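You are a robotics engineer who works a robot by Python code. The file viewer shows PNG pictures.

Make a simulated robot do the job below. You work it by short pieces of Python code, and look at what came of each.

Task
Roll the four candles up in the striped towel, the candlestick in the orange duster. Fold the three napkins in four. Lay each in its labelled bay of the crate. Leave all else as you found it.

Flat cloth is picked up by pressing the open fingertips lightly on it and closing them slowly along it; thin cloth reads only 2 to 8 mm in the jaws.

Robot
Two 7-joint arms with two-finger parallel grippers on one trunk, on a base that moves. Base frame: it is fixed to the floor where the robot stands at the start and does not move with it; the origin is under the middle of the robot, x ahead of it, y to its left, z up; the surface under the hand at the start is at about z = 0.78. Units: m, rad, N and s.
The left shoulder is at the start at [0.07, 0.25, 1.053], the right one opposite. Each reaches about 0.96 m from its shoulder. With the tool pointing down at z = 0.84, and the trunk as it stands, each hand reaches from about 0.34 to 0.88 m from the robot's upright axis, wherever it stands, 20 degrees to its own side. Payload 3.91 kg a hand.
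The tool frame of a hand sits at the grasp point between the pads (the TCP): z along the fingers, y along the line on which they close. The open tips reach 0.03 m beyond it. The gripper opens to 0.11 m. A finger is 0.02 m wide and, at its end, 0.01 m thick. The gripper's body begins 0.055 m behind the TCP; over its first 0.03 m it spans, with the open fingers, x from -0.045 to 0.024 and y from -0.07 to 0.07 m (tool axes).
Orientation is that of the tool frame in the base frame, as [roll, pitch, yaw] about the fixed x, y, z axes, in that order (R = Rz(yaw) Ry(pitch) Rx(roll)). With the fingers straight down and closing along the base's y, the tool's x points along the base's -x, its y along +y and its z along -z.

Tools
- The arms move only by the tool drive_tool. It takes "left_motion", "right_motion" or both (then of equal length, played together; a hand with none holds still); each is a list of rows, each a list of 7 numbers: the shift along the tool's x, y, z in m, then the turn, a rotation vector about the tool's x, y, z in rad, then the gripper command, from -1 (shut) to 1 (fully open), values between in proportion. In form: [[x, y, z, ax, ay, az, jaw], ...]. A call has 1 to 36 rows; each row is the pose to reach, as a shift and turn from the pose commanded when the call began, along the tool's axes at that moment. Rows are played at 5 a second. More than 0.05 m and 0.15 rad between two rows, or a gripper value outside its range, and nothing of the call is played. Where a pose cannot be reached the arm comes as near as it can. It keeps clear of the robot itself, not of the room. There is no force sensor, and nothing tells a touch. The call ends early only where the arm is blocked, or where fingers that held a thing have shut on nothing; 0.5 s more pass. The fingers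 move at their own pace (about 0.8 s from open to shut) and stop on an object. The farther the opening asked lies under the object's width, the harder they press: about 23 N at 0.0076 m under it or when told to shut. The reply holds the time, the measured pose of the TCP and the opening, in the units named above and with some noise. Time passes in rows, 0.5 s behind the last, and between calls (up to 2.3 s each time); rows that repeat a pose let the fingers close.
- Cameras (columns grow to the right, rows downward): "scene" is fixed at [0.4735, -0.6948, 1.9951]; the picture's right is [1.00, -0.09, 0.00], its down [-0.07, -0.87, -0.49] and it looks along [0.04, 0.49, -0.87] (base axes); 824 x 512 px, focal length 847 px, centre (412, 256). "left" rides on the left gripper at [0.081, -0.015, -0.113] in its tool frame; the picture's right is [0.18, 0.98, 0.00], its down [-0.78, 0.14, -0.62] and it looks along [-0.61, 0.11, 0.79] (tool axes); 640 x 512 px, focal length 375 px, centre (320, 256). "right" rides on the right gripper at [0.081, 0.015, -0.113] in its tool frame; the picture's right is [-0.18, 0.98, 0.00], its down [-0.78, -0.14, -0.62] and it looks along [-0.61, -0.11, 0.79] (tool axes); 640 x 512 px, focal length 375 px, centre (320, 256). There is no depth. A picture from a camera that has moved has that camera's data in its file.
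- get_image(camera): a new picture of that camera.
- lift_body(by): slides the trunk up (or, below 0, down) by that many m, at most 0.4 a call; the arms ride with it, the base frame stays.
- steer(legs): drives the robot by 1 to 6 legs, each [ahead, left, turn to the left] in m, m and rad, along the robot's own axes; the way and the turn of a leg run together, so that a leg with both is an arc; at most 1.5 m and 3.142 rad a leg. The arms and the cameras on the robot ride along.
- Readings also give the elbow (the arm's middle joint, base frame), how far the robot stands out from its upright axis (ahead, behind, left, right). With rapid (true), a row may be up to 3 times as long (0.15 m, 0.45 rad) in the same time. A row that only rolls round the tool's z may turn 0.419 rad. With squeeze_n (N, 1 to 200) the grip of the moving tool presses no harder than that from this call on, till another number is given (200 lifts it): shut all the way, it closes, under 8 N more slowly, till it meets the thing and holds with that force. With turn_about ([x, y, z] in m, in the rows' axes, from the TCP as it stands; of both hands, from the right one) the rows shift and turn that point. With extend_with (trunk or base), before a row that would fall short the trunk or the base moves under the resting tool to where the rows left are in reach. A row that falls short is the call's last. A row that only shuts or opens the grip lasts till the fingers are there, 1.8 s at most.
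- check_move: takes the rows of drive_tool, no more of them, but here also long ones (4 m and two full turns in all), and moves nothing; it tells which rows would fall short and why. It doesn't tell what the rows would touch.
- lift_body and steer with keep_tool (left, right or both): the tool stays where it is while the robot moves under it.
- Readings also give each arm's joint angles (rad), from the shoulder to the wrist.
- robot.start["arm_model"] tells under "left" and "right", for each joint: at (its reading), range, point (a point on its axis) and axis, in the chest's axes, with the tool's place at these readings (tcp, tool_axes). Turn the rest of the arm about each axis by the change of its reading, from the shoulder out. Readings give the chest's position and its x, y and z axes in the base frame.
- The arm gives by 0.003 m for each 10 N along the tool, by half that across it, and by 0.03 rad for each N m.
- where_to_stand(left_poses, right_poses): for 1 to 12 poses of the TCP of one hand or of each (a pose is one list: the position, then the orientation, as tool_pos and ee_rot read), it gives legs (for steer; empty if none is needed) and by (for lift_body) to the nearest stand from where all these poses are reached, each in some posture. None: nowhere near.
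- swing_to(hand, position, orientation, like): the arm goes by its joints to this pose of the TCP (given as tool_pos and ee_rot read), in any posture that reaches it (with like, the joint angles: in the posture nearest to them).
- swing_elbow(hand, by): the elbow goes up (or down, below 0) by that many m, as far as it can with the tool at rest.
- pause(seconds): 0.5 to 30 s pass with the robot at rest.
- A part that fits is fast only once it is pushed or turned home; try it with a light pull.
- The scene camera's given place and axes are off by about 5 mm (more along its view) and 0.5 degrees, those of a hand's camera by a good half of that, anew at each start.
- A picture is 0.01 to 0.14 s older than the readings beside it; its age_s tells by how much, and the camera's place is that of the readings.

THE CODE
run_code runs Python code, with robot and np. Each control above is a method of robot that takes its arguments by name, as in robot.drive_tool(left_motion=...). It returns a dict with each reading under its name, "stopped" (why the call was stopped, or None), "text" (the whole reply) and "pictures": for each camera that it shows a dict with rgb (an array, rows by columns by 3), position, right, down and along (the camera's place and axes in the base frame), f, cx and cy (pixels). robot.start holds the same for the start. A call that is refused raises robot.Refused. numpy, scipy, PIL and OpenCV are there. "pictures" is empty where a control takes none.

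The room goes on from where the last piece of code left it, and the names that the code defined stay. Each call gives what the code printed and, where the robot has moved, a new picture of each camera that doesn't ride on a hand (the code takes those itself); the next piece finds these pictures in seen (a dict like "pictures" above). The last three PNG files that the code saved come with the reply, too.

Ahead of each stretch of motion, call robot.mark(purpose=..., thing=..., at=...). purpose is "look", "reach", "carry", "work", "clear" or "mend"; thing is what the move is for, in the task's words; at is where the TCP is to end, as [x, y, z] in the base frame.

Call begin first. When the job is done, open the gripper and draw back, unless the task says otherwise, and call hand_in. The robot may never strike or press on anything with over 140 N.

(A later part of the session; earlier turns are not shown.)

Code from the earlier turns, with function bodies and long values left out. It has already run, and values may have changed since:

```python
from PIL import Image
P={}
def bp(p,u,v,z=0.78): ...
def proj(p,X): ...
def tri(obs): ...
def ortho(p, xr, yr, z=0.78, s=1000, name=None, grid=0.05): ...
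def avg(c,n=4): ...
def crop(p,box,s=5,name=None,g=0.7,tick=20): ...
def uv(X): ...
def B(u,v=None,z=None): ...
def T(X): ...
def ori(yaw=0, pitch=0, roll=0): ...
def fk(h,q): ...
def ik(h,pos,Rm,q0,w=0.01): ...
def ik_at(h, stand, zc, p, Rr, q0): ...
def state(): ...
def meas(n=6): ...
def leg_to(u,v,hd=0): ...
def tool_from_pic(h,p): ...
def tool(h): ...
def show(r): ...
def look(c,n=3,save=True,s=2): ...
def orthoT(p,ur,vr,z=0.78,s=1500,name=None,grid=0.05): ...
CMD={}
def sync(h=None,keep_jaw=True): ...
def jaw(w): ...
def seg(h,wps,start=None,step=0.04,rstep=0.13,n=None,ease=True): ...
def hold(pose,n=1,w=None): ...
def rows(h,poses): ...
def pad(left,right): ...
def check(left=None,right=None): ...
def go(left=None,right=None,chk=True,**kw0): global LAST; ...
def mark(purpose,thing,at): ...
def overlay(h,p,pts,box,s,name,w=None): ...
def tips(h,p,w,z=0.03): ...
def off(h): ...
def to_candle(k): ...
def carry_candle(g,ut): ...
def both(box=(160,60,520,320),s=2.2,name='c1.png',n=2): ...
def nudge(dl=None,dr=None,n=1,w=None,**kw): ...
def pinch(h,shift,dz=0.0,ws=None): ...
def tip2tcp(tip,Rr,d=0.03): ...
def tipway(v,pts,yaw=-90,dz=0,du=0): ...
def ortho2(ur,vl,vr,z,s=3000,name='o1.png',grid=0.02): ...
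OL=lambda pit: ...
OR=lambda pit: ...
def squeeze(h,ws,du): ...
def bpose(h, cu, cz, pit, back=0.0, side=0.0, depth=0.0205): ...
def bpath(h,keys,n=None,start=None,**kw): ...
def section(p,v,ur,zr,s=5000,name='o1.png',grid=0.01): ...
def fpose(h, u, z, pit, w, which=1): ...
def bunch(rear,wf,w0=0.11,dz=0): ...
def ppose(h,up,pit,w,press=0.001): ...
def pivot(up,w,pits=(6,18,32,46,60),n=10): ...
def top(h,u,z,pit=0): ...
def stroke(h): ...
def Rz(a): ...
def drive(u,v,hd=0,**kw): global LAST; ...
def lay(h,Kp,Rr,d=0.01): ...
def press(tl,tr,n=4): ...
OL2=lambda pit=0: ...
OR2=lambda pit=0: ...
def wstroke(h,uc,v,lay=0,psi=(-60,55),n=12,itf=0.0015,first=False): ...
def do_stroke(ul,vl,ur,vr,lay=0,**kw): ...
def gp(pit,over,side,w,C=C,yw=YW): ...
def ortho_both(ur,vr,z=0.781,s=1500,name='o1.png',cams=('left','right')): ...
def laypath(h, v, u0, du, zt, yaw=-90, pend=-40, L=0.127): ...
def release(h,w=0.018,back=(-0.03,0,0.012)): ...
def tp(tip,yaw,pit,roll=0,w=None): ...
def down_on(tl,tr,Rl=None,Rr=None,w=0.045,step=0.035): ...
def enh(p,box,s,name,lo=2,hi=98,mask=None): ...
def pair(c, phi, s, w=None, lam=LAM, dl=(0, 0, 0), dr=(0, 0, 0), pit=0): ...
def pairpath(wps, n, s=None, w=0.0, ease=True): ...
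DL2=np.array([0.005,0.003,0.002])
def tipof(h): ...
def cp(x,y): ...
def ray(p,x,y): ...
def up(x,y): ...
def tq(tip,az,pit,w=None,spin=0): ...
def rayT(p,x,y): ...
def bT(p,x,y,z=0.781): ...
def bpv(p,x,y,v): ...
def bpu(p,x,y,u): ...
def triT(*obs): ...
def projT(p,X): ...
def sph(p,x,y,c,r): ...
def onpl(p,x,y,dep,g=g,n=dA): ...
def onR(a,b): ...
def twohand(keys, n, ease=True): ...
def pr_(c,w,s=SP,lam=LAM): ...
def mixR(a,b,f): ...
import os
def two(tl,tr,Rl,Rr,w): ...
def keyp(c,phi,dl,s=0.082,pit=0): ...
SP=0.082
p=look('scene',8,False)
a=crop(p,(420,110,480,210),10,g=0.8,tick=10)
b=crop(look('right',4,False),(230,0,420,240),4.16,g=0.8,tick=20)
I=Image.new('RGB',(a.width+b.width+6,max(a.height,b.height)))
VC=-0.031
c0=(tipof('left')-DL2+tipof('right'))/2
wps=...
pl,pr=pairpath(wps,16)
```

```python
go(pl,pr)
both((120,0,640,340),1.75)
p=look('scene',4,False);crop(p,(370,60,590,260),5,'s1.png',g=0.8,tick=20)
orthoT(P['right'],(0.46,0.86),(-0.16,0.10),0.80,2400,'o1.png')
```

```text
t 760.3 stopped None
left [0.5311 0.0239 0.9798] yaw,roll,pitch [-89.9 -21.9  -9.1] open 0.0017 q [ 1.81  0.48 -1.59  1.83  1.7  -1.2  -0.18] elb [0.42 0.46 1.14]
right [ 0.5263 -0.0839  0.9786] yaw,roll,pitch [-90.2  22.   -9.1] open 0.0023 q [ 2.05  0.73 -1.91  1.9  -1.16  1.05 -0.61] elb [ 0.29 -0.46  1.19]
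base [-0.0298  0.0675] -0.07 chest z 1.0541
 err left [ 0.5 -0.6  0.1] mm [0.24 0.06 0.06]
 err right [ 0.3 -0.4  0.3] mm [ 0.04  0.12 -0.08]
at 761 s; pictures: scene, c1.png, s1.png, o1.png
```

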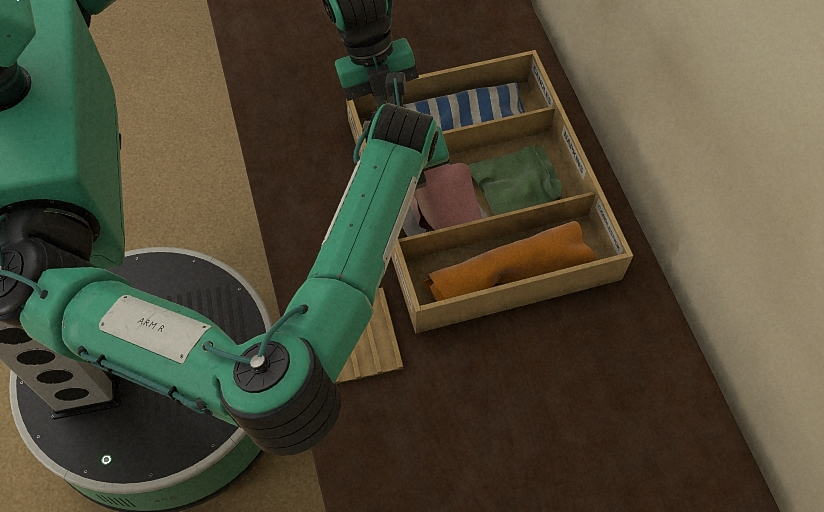

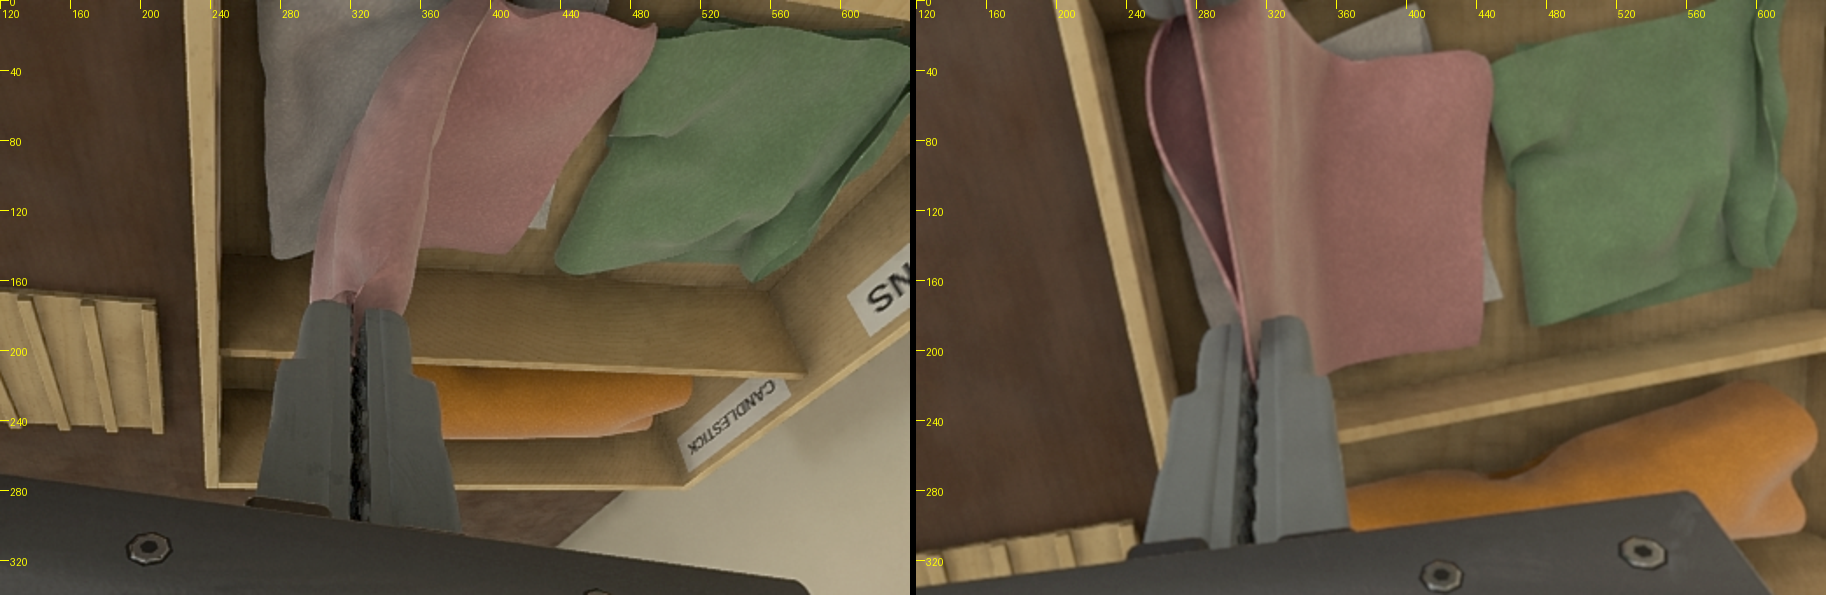

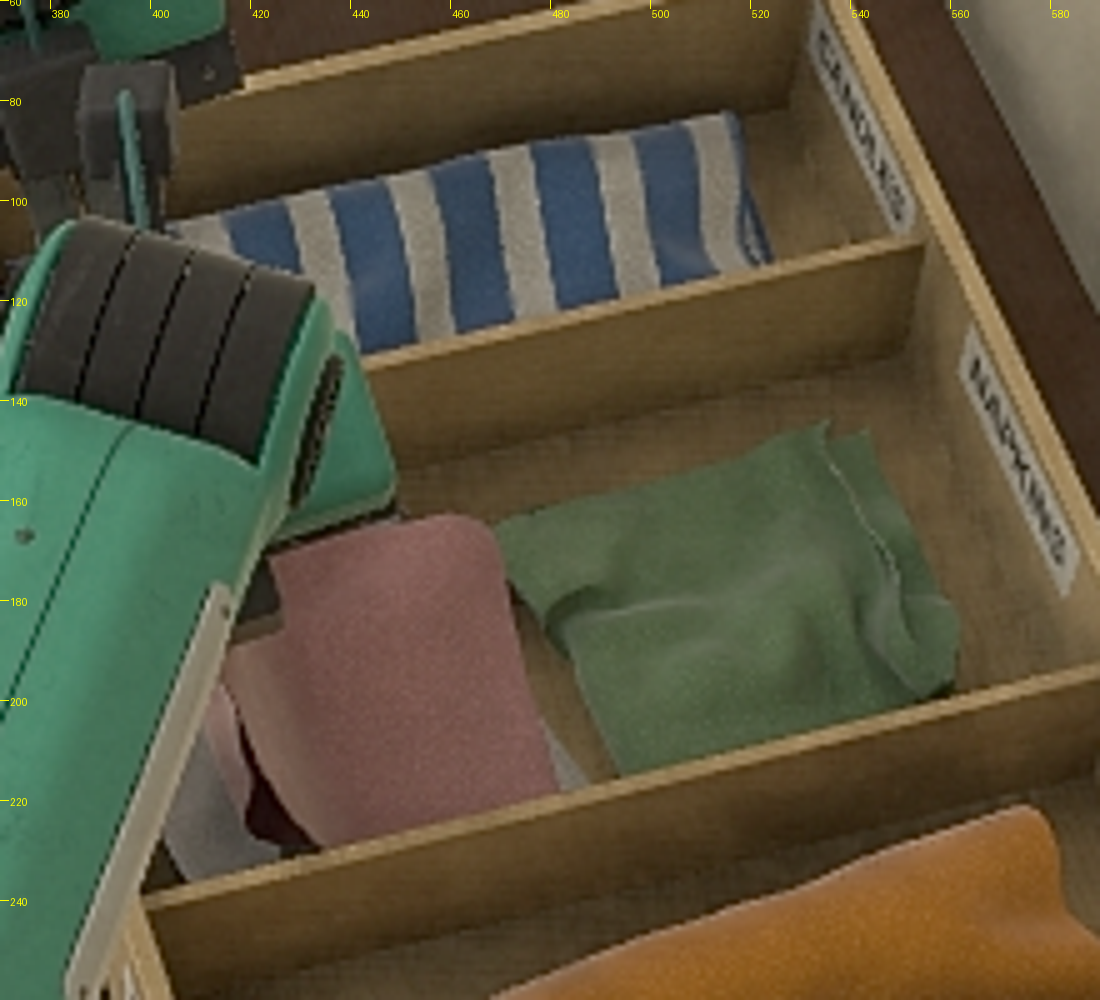

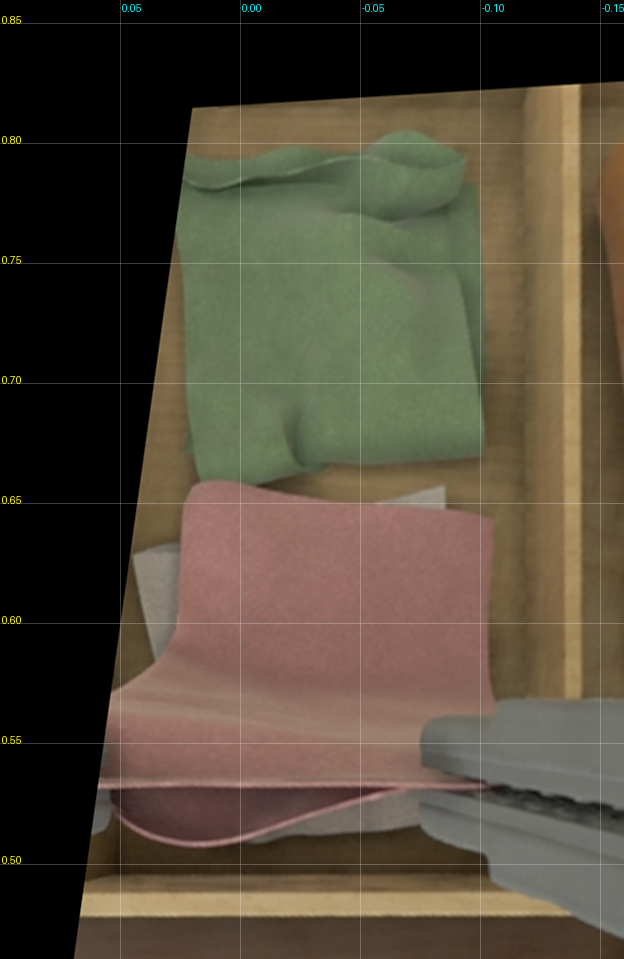

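```python
a=crop(look('left',6,False),(360,0,520,160),5.5,g=0.7,tick=20);b=crop(look('right',6,False),(330,0,490,220),4,g=0.7,tick=20)
I=Image.new('RGB',(a.width+b.width+6,max(a.height,b.height)));I.paste(a,(0,0));I.paste(b,(a.width+6,0));I.save('c1.png')
p=look('scene',8,False);crop(p,(400,150,500,240),11,'s1.png',g=0.7,tick=10)
```

```text
at 761 s; pictures: c1.png, s1.png
```

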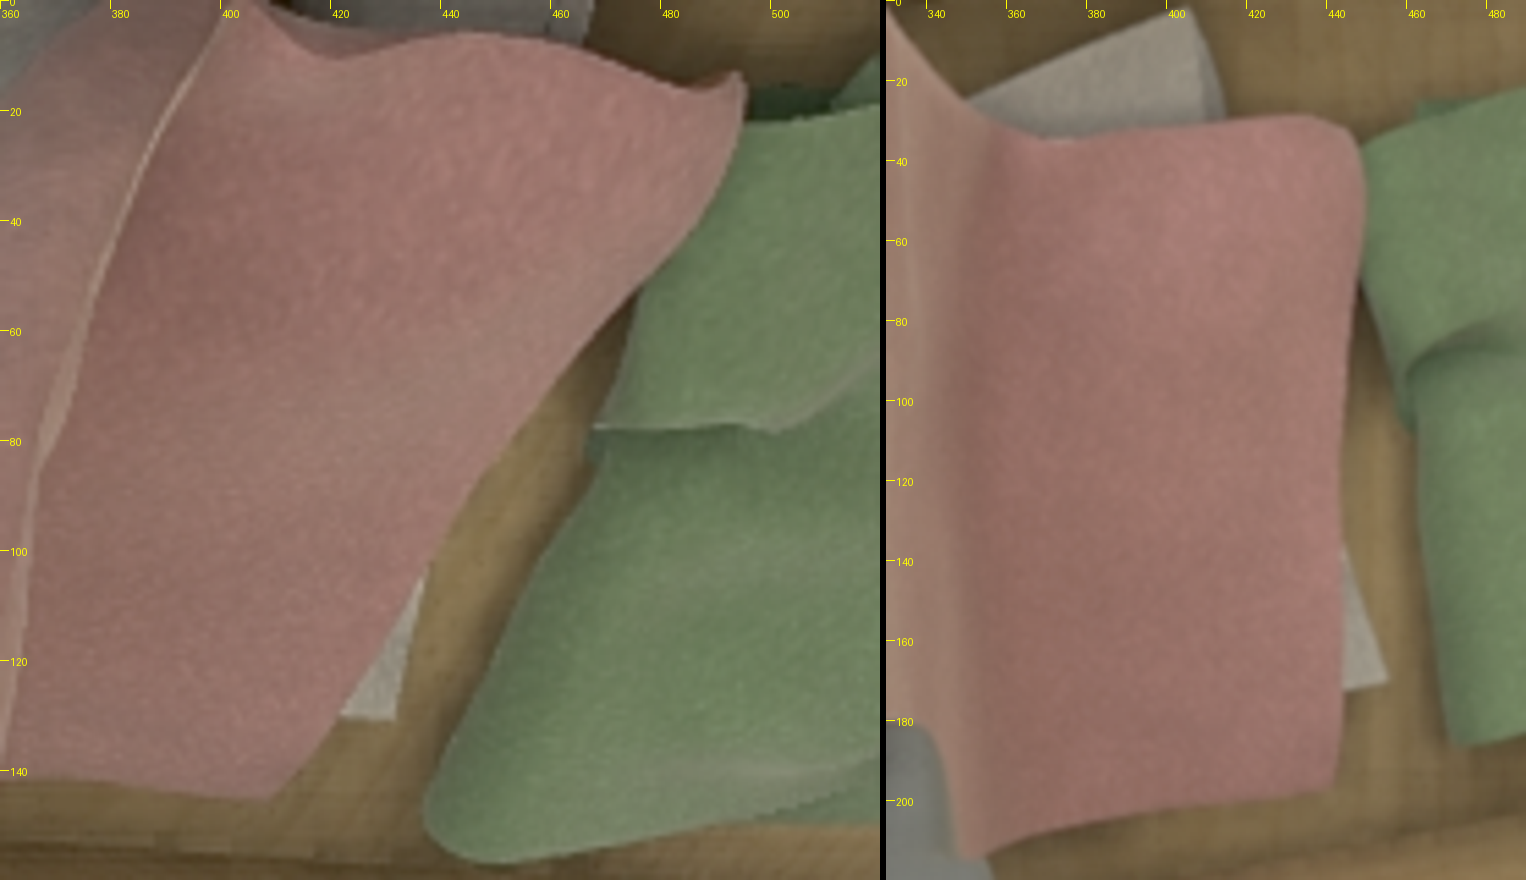

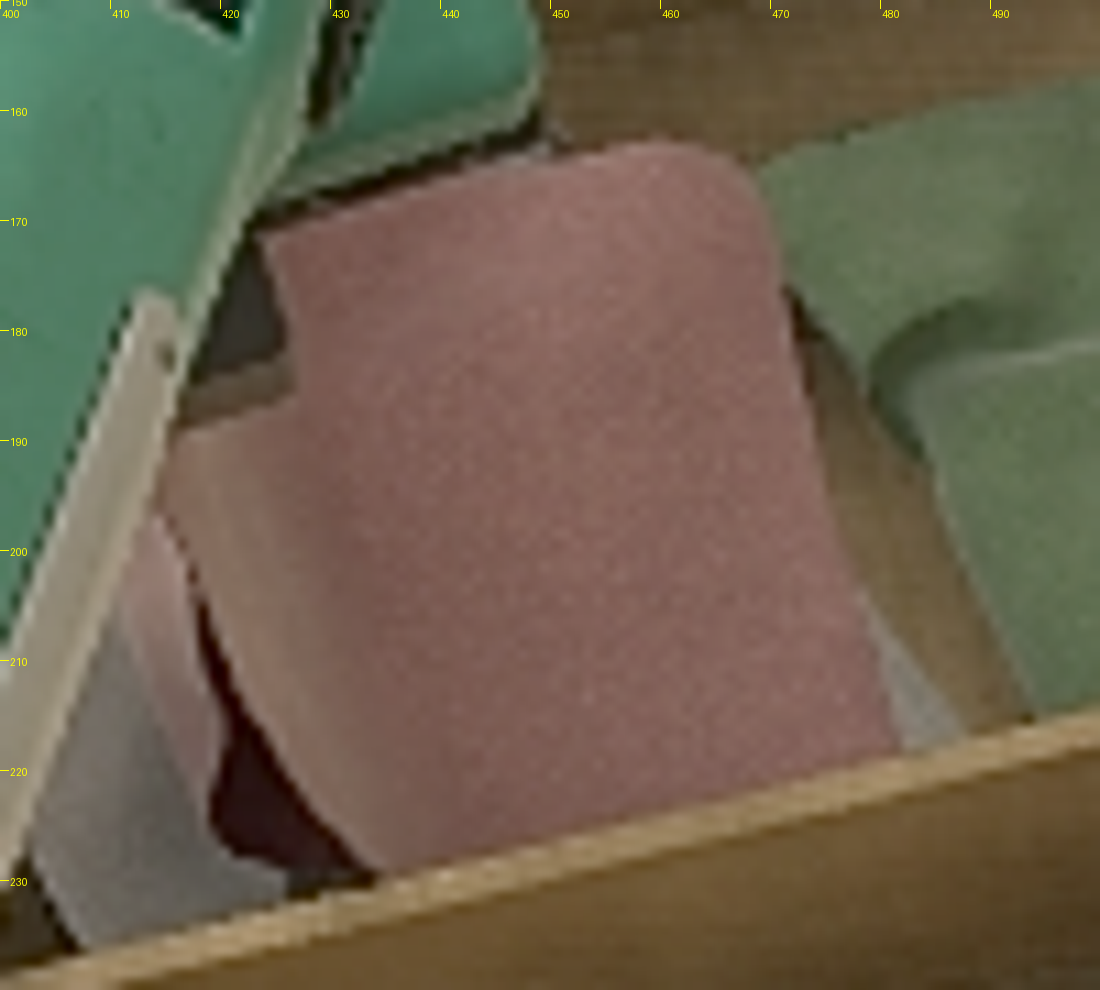

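```python
print('right corner',triT((P['left'],409,145),(P['right'],441,197)))
print('white corner',triT((P['left'],431.5,130.5),(P['right'],455,170)))
for z in [0.79,0.80,0.81,0.82]:
    X=bT(P['left'],494,13,z);print(z,X,projT(P['right'],X),projT(P['scene'],X))
for z in [0.80,0.81,0.82,0.83]:
    X=bT(P['left'],485,16,z);print('bend',z,X,projT(P['right'],X),projT(P['scene'],X))
ortho_both((0.50,0.72),(-0.14,0.07),0.80,3000,'o1.png',cams=('left','right','scene'));os.remove('_t.png')
```

```text
right corner (array([ 0.6546, -0.1074,  0.783 ]), [0.0043086042428959635, 0.0043086042428962254])
white corner (array([ 0.6681, -0.0855,  0.7856]), [0.004186976014012727, 0.004186976014012789])
0.79 [0.6693 0.0221 0.79  ] [454.5033  31.0744] [473.0913 169.6067]
0.8 [0.663  0.0266 0.8   ] [451.677   21.5958] [469.149  164.9988]
0.81 [0.6567 0.0312 0.81  ] [448.6236  11.3556] [465.1666 160.344 ]
0.82 [0.6503 0.0357 0.82  ] [445.3145   0.2579] [461.1435 155.6417]
bend 0.8 [0.6579 0.0241 0.8   ] [445.4623  26.3555] [466.7834 166.8189]
bend 0.81 [0.6517 0.0287 0.81  ] [442.4217  16.1261] [462.8789 162.0946]
bend 0.82 [0.6456 0.0334 0.82  ] [439.1266   5.0402] [458.9347 157.3224]
bend 0.83 [0.6395 0.038  0.83  ] [435.5434  -7.0145] [454.9505 152.5017]
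at 761 s; pictures: o1.png
```

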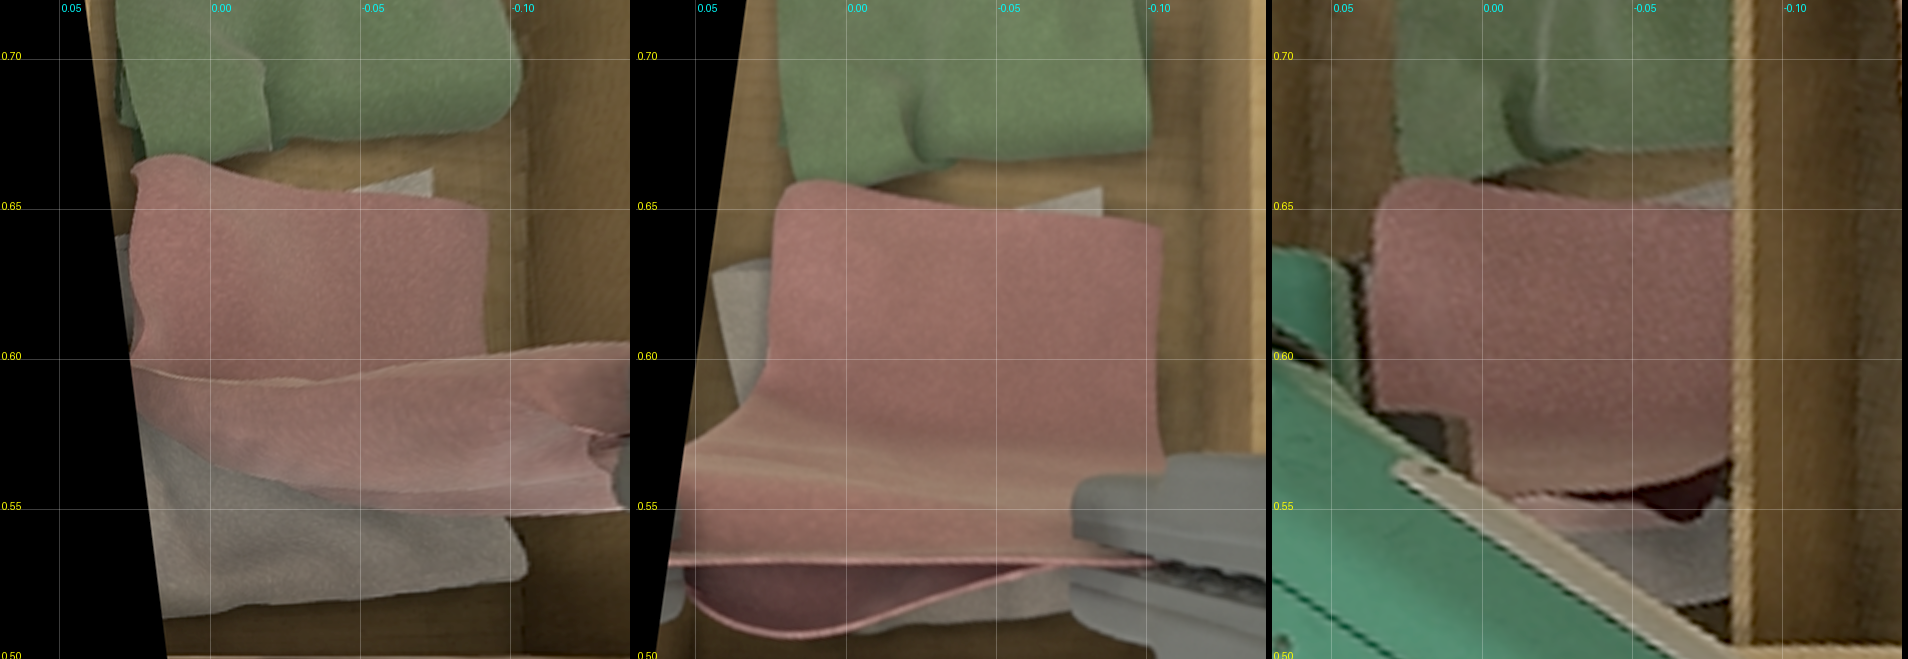

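```python
def onv(p,x,y,v):
    o,d=rayT(p,x,y);return o+d*(v-o[1])/d[1]
for v in [-0.095,-0.103]:
    print(v,[onv(P['scene'],x,y,v).round(3) for x,y in [(414.5,194),(418,204),(422,214),(427,222),(434,229.5)]])
    print(' lower',[onv(P['scene'],x,y,v).round(3) for x,y in [(417,203),(420,217),(419,224),(422,228)]])
# fold side seen by the left camera
print([onv(P['left'],x,y,0.025).round(3) for x,y in [(408,0),(418,10),(445,6),(470,10),(485,16),(494,13)]])
print([onv(P['left'],x,y,0.025).round(3) for x,y in [(400,3),(385,33),(375,58),(366,88),(361,135)]])
print([onv(P['right'],x,y,0.023).round(3) for x,y in [(330,5),(340,17),(352,27),(368,35),(400,32),(435,29)]])
```

```text
-0.095 [array([ 0.529, -0.095,  0.94 ]), array([ 0.535, -0.095,  0.91 ]), array([ 0.542, -0.095,  0.879]), array([ 0.55 , -0.095,  0.852]), array([ 0.562, -0.095,  0.823])]
 lower [array([ 0.533, -0.095,  0.914]), array([ 0.538, -0.095,  0.872]), array([ 0.537, -0.095,  0.851]), array([ 0.542, -0.095,  0.837])]
-0.103 [array([ 0.527, -0.103,  0.952]), array([ 0.532, -0.103,  0.923]), array([ 0.539, -0.103,  0.892]), array([ 0.547, -0.103,  0.865]), array([ 0.56 , -0.103,  0.837])]
 lower [array([ 0.531, -0.103,  0.927]), array([ 0.536, -0.103,  0.885]), array([ 0.534, -0.103,  0.865]), array([ 0.539, -0.103,  0.851])]
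[array([0.604, 0.025, 0.796]), array([0.608, 0.025, 0.806]), array([0.629, 0.025, 0.796]), array([0.647, 0.025, 0.797]), array([0.657, 0.025, 0.802]), array([0.665, 0.025, 0.796])]
[array([0.597, 0.025, 0.801]), array([0.581, 0.025, 0.837]), array([0.57 , 0.025, 0.862]), array([0.561, 0.025, 0.888]), array([0.554, 0.025, 0.922])]
[array([0.558, 0.023, 0.885]), array([0.566, 0.023, 0.864]), array([0.578, 0.023, 0.841]), array([0.594, 0.023, 0.816]), array([0.619, 0.023, 0.81 ]), array([0.649, 0.023, 0.802])]
at 761 s; pictures: none, as the robot has not moved
```

```python
mark('work','pink napkin',[0.63,VC,0.85])
wps=[([0.53,VC,0.95],-90,DL2,-9),([0.503,VC,0.92],-90,DL2,-7),([0.492,VC,0.899],-90,DL2,-5),([0.52,VC,0.890],-90,DL2,-2),([0.555,VC,0.884],-90,DL2,0),([0.594,VC,0.864],-90,DL2,3),([0.618,VC-0.002,0.84],-90,DL2,5)]
pl,pr=pairpath(wps,15)
go(pl,pr)
both((120,0,640,340),1.75)
p=look('scene',4,False);crop(p,(370,100,590,260),5,'s1.png',g=0.8,tick=20)
```

```text
t 764.9 stopped None
left [0.6251 0.0213 0.8695] yaw,roll,pitch [-90.2 -22.2   4.8] open 0.0017 q [ 1.59  0.37 -1.61  1.39  1.85 -1.23 -0.52] elb [0.44 0.41 1.06]
right [ 0.621  -0.0869  0.8679] yaw,roll,pitch [-90.   21.8   4.8] open 0.0023 q [ 1.78  0.53 -1.93  1.43 -1.    1.16 -0.89] elb [ 0.36 -0.4   1.12]
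base [-0.0298  0.0675] -0.07 chest z 1.0546
 err left [-0.2 -1.7 -0.3] mm [-0.22 -0.27 -0.1 ]
 err right [-0.  -1.6 -0.2] mm [-0.17 -0.14  0.08]
at 765 s; pictures: scene, c1.png, s1.png
```

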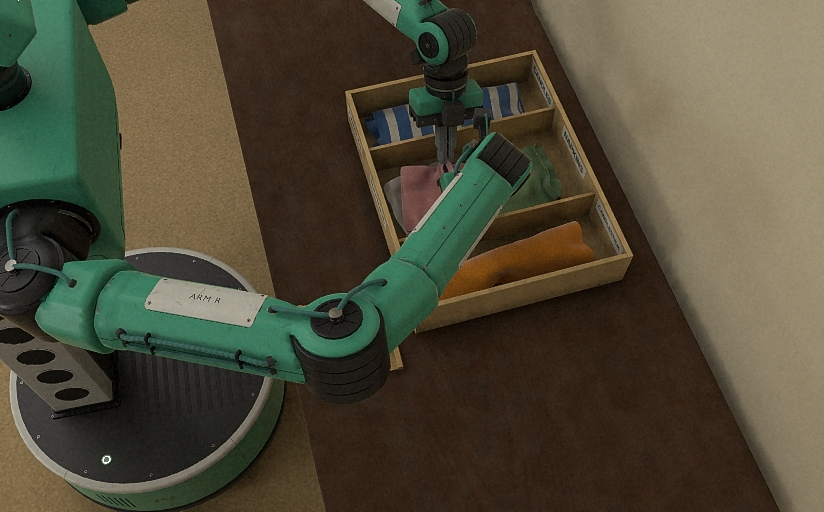

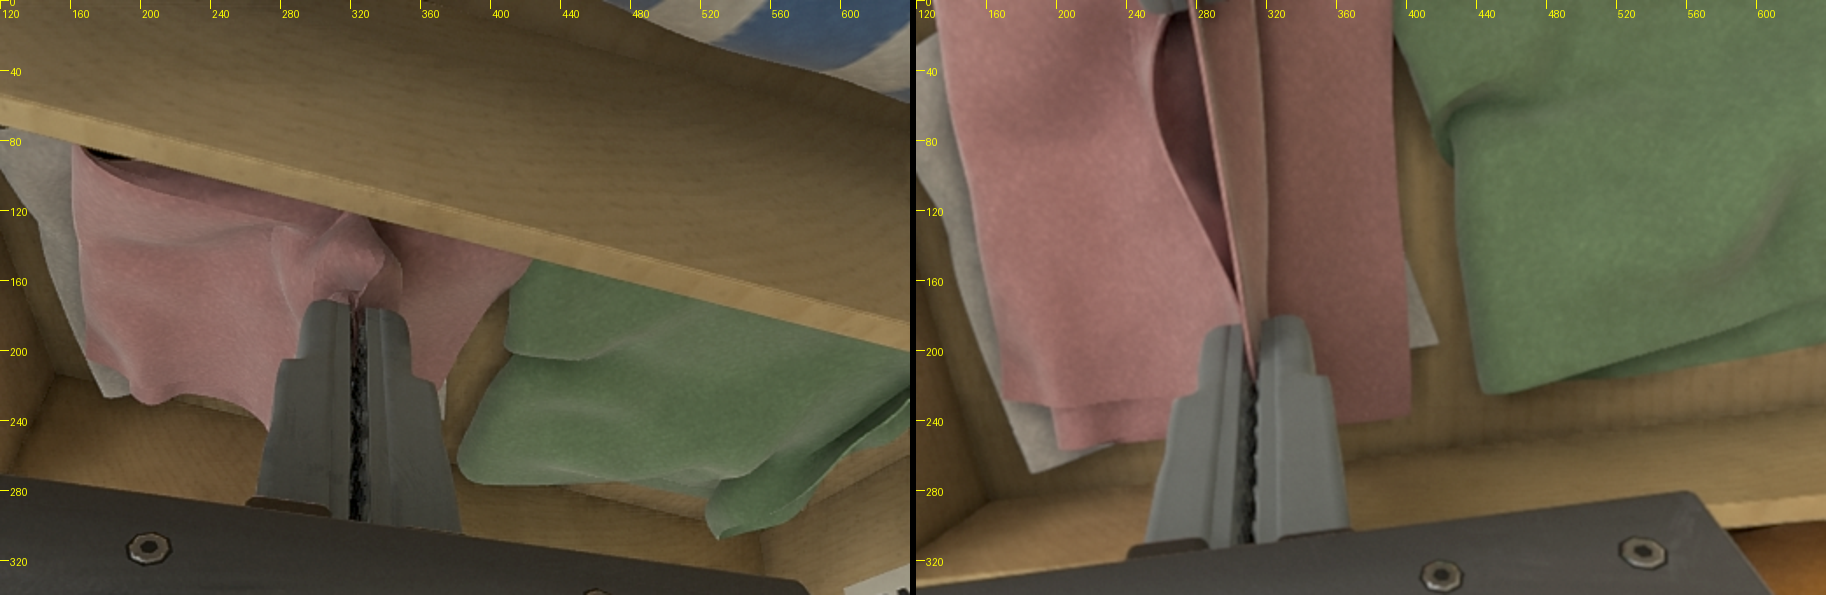

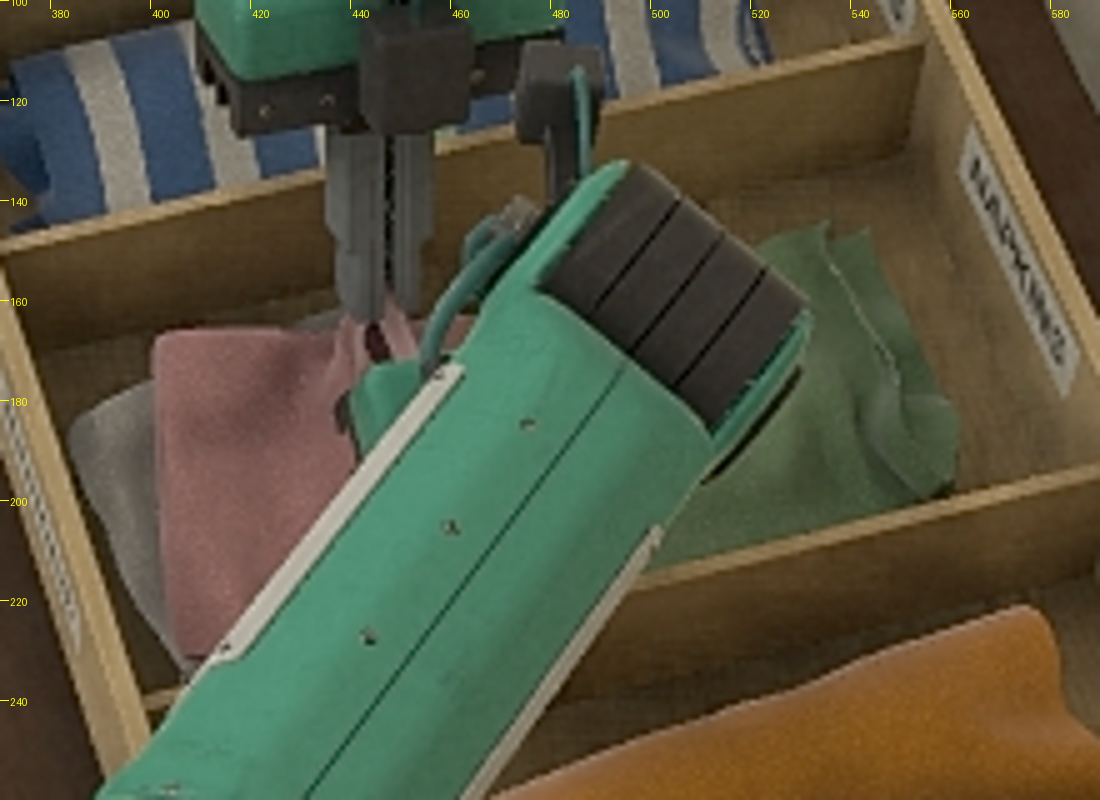

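```python
ortho_both((0.47,0.72),(-0.14,0.07),0.805,3000,'o1.png',cams=('left','right','scene'));os.remove('_t.png')
print(tipof('left'),tipof('right'))
print('fold right corner',triT((P['left'],168,203),(P['right'],168,226)))
print('fold left corner',triT((P['left'],161,85),(P['scene'],400.5,167)))
```

```text
[0.6229 0.0092 0.8417] [ 0.618  -0.0756  0.8398]
fold right corner (array([ 0.5225, -0.0811,  0.8   ]), [0.0026701065882813657, 0.002670106588281394])
fold left corner (array([0.5477, 0.037 , 0.8232]), [0.0046803940320387875, 0.004680394032038739])
at 765 s; pictures: o1.png
```

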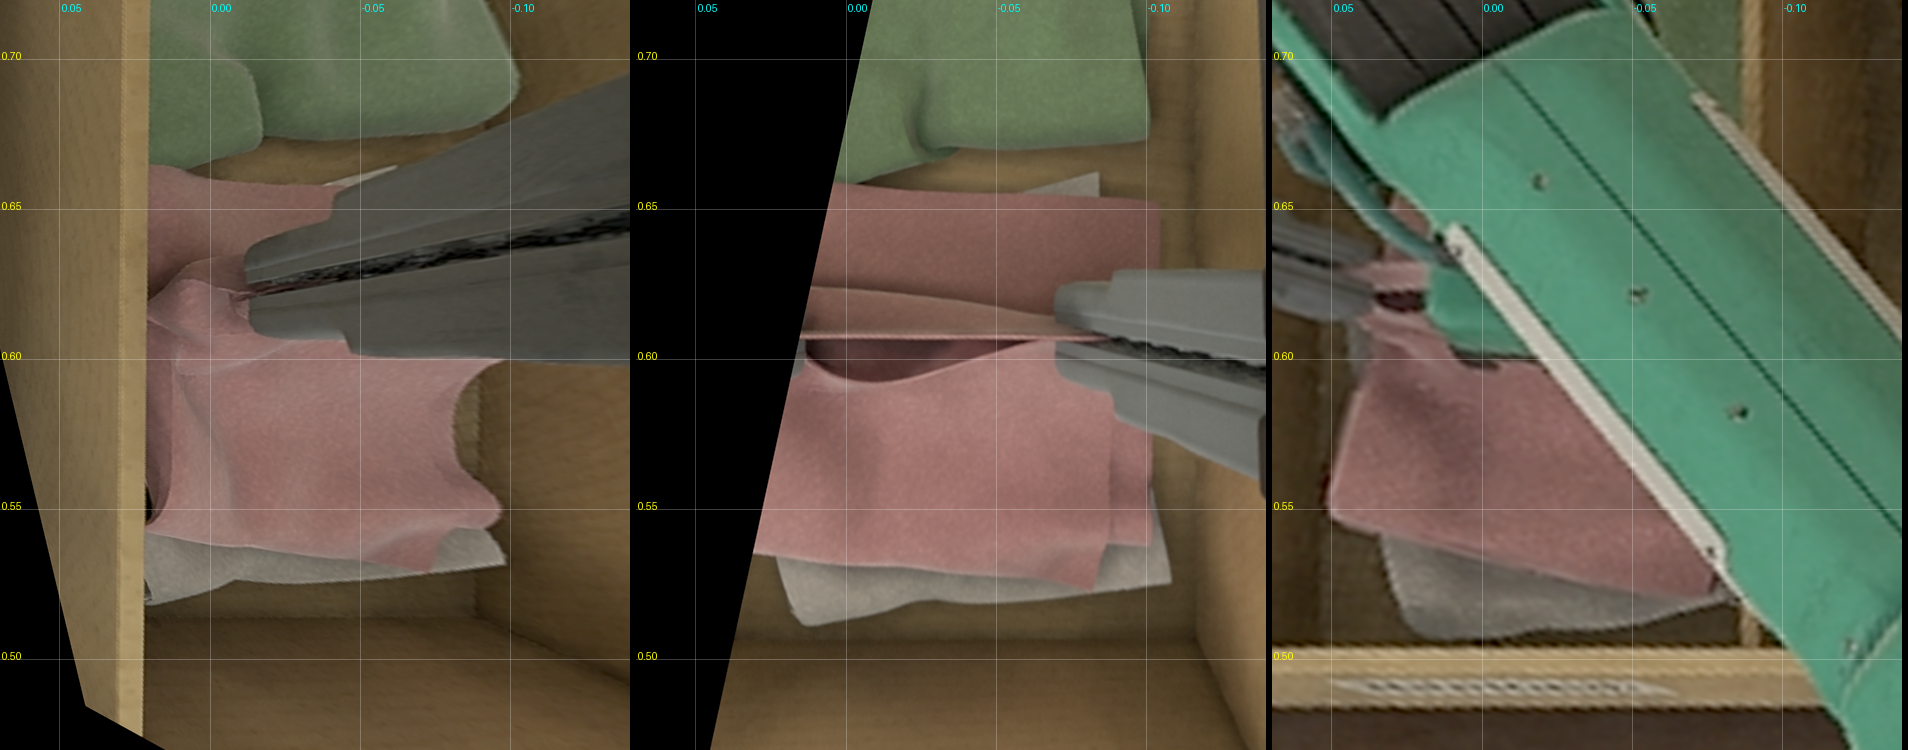

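```python
V2=VC-0.002
def pp(u,z,w,pit,s=SP,v=V2): return pair([u,v,z],-90,s,w,dl=DL2,pit=pit)
seq=[pp(0.623,0.831,0,6),pp(0.628,0.819,0,7),pp(0.630,0.813,0,8),pp(0.630,0.8125,0,8)]
go([a for a,b in seq],[b for a,b in seq])
both((120,60,520,320),2.2)
```

```text
t 766.5 stopped None
left [0.6392 0.021  0.8424] yaw,roll,pitch [-90.1 -22.    8.1] open 0.0017 q [ 1.56  0.33 -1.64  1.28  1.91 -1.25 -0.59] elb [0.45 0.4  1.05]
right [ 0.6348 -0.087   0.8404] yaw,roll,pitch [-89.8  22.    8.1] open 0.0023 q [ 1.72  0.49 -1.92  1.32 -0.97  1.2  -0.94] elb [ 0.37 -0.38  1.1 ]
base [-0.0298  0.0675] -0.07 chest z 1.0517
 err left [ 0.2 -2.   0.1] mm [ 0.09  0.08 -0.08]
 err right [ 0.2 -2.  -0.2] mm [0.08 0.12 0.25]
at 766 s; pictures: scene, c1.png
```

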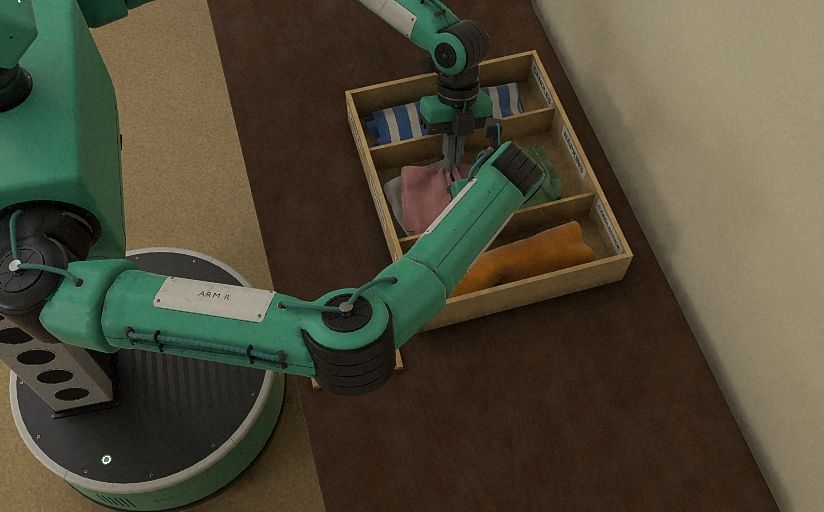

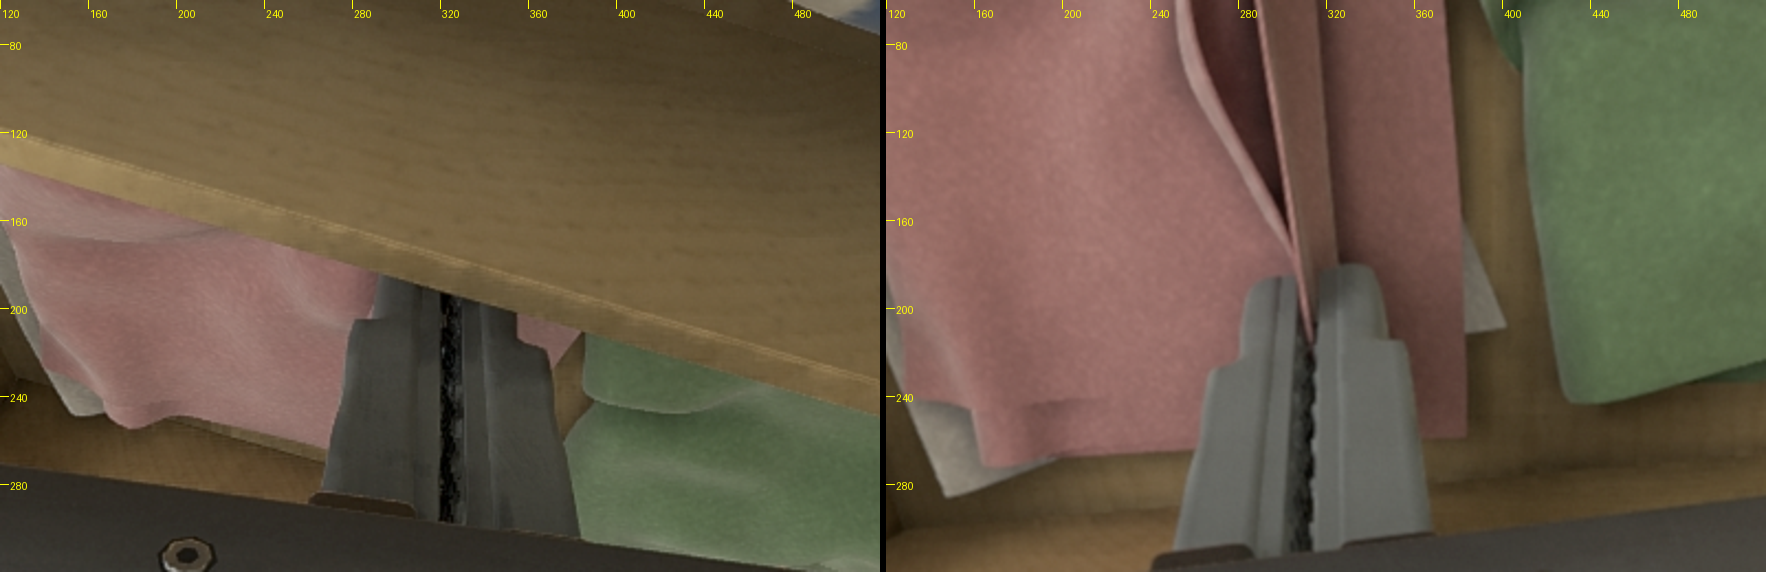

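```python
mark('clear','pink napkin',[0.62,VC,0.98])
seq=[pp(0.633,0.8115,0.010,6),pp(0.638,0.8105,0.018,3),pp(0.646,0.810,0.018,0),pp(0.655,0.811,0.018,-2),pp(0.663,0.815,0.018,-3),pp(0.668,0.83,0.018,-3),pp(0.668,0.86,0.018,-2),pp(0.664,0.89,0.018,0,s=0.09)]
pl=[a for a,b in seq];pr=[b for a,b in seq]
pl+=seg('left',[((0.655,0.06,0.975),ori(-90,0,-10),0.018)],start=pl[-1],n=4)
pr+=seg('right',[((0.65,-0.15,0.975),ori(-90,0,10),0.018)],start=pr[-1],n=4)
print([x[0].round(3) for x in pl[-5:]]);print([x[0].round(3) for x in pr[-5:]])
print(T(pl[-5][1].apply([0,0,1])),T(pl[-1][1].apply([0,0,1])),T(pr[-5][1].apply([0,0,1])),T(pr[-1][1].apply([0,0,1])))
print(check(pl,pr))
```

```text
[array([0.669, 0.026, 0.92 ]), array([0.667, 0.032, 0.929]), array([0.662, 0.043, 0.947]), array([0.657, 0.054, 0.966]), array([0.655, 0.06 , 0.975])]
[array([ 0.664, -0.089,  0.918]), array([ 0.662, -0.099,  0.927]), array([ 0.657, -0.12 ,  0.946]), array([ 0.652, -0.14 ,  0.965]), array([ 0.65 , -0.15 ,  0.975])]
[ 0.     -0.3746 -0.9272] [ 0.     -0.1736 -0.9848] [-0.      0.3746 -0.9272] [-0.      0.1736 -0.9848]
every row is in reach
at 766 s; pictures: scene
```

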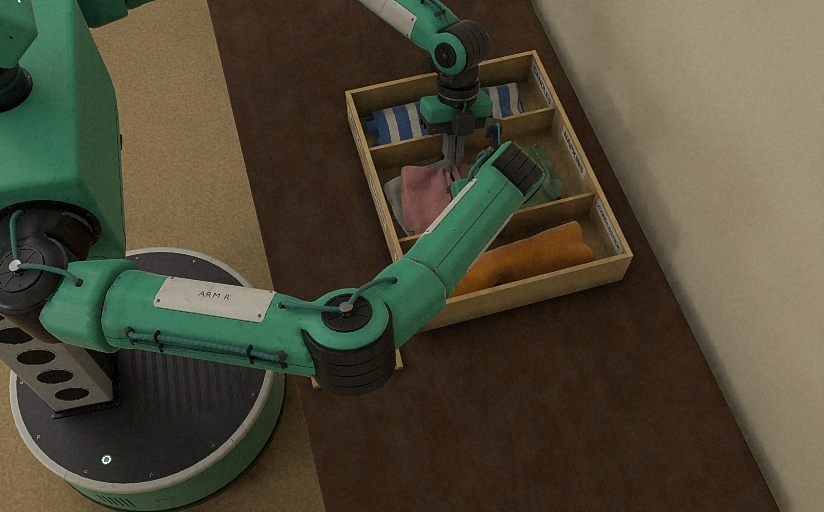

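```python
go(pl,pr)
both((60,0,600,340),1.7)
p=look('scene',4,False);crop(p,(370,100,590,260),5,'s1.png',g=0.8,tick=20)
ortho_both((0.47,0.85),(-0.14,0.08),0.80,2400,'o1.png',cams=('left','right','scene'));os.remove('_t.png')
```

```text
t 769.7 stopped None
left [0.6555 0.0596 0.9758] yaw,roll,pitch [-90.1 -10.    0.1] open 0.018 q [ 1.8   0.32 -1.65  1.28  1.87 -1.48 -0.56] elb [0.44 0.4  1.14]
right [ 0.6505 -0.1515  0.9762] yaw,roll,pitch [-90.   10.   -0.2] open 0.018 q [ 1.98  0.53 -1.96  1.33 -1.05  1.38 -0.94] elb [ 0.34 -0.39  1.19]
base [-0.0298  0.0675] -0.07 chest z 1.0545
 err left [ 0.5 -1.2  0.6] mm [ 0.06  0.11 -0.09]
 err right [-0.3 -1.9  0.5] mm [ 0.08 -0.12  0.02]
at 770 s; pictures: scene, c1.png, s1.png, o1.png
```

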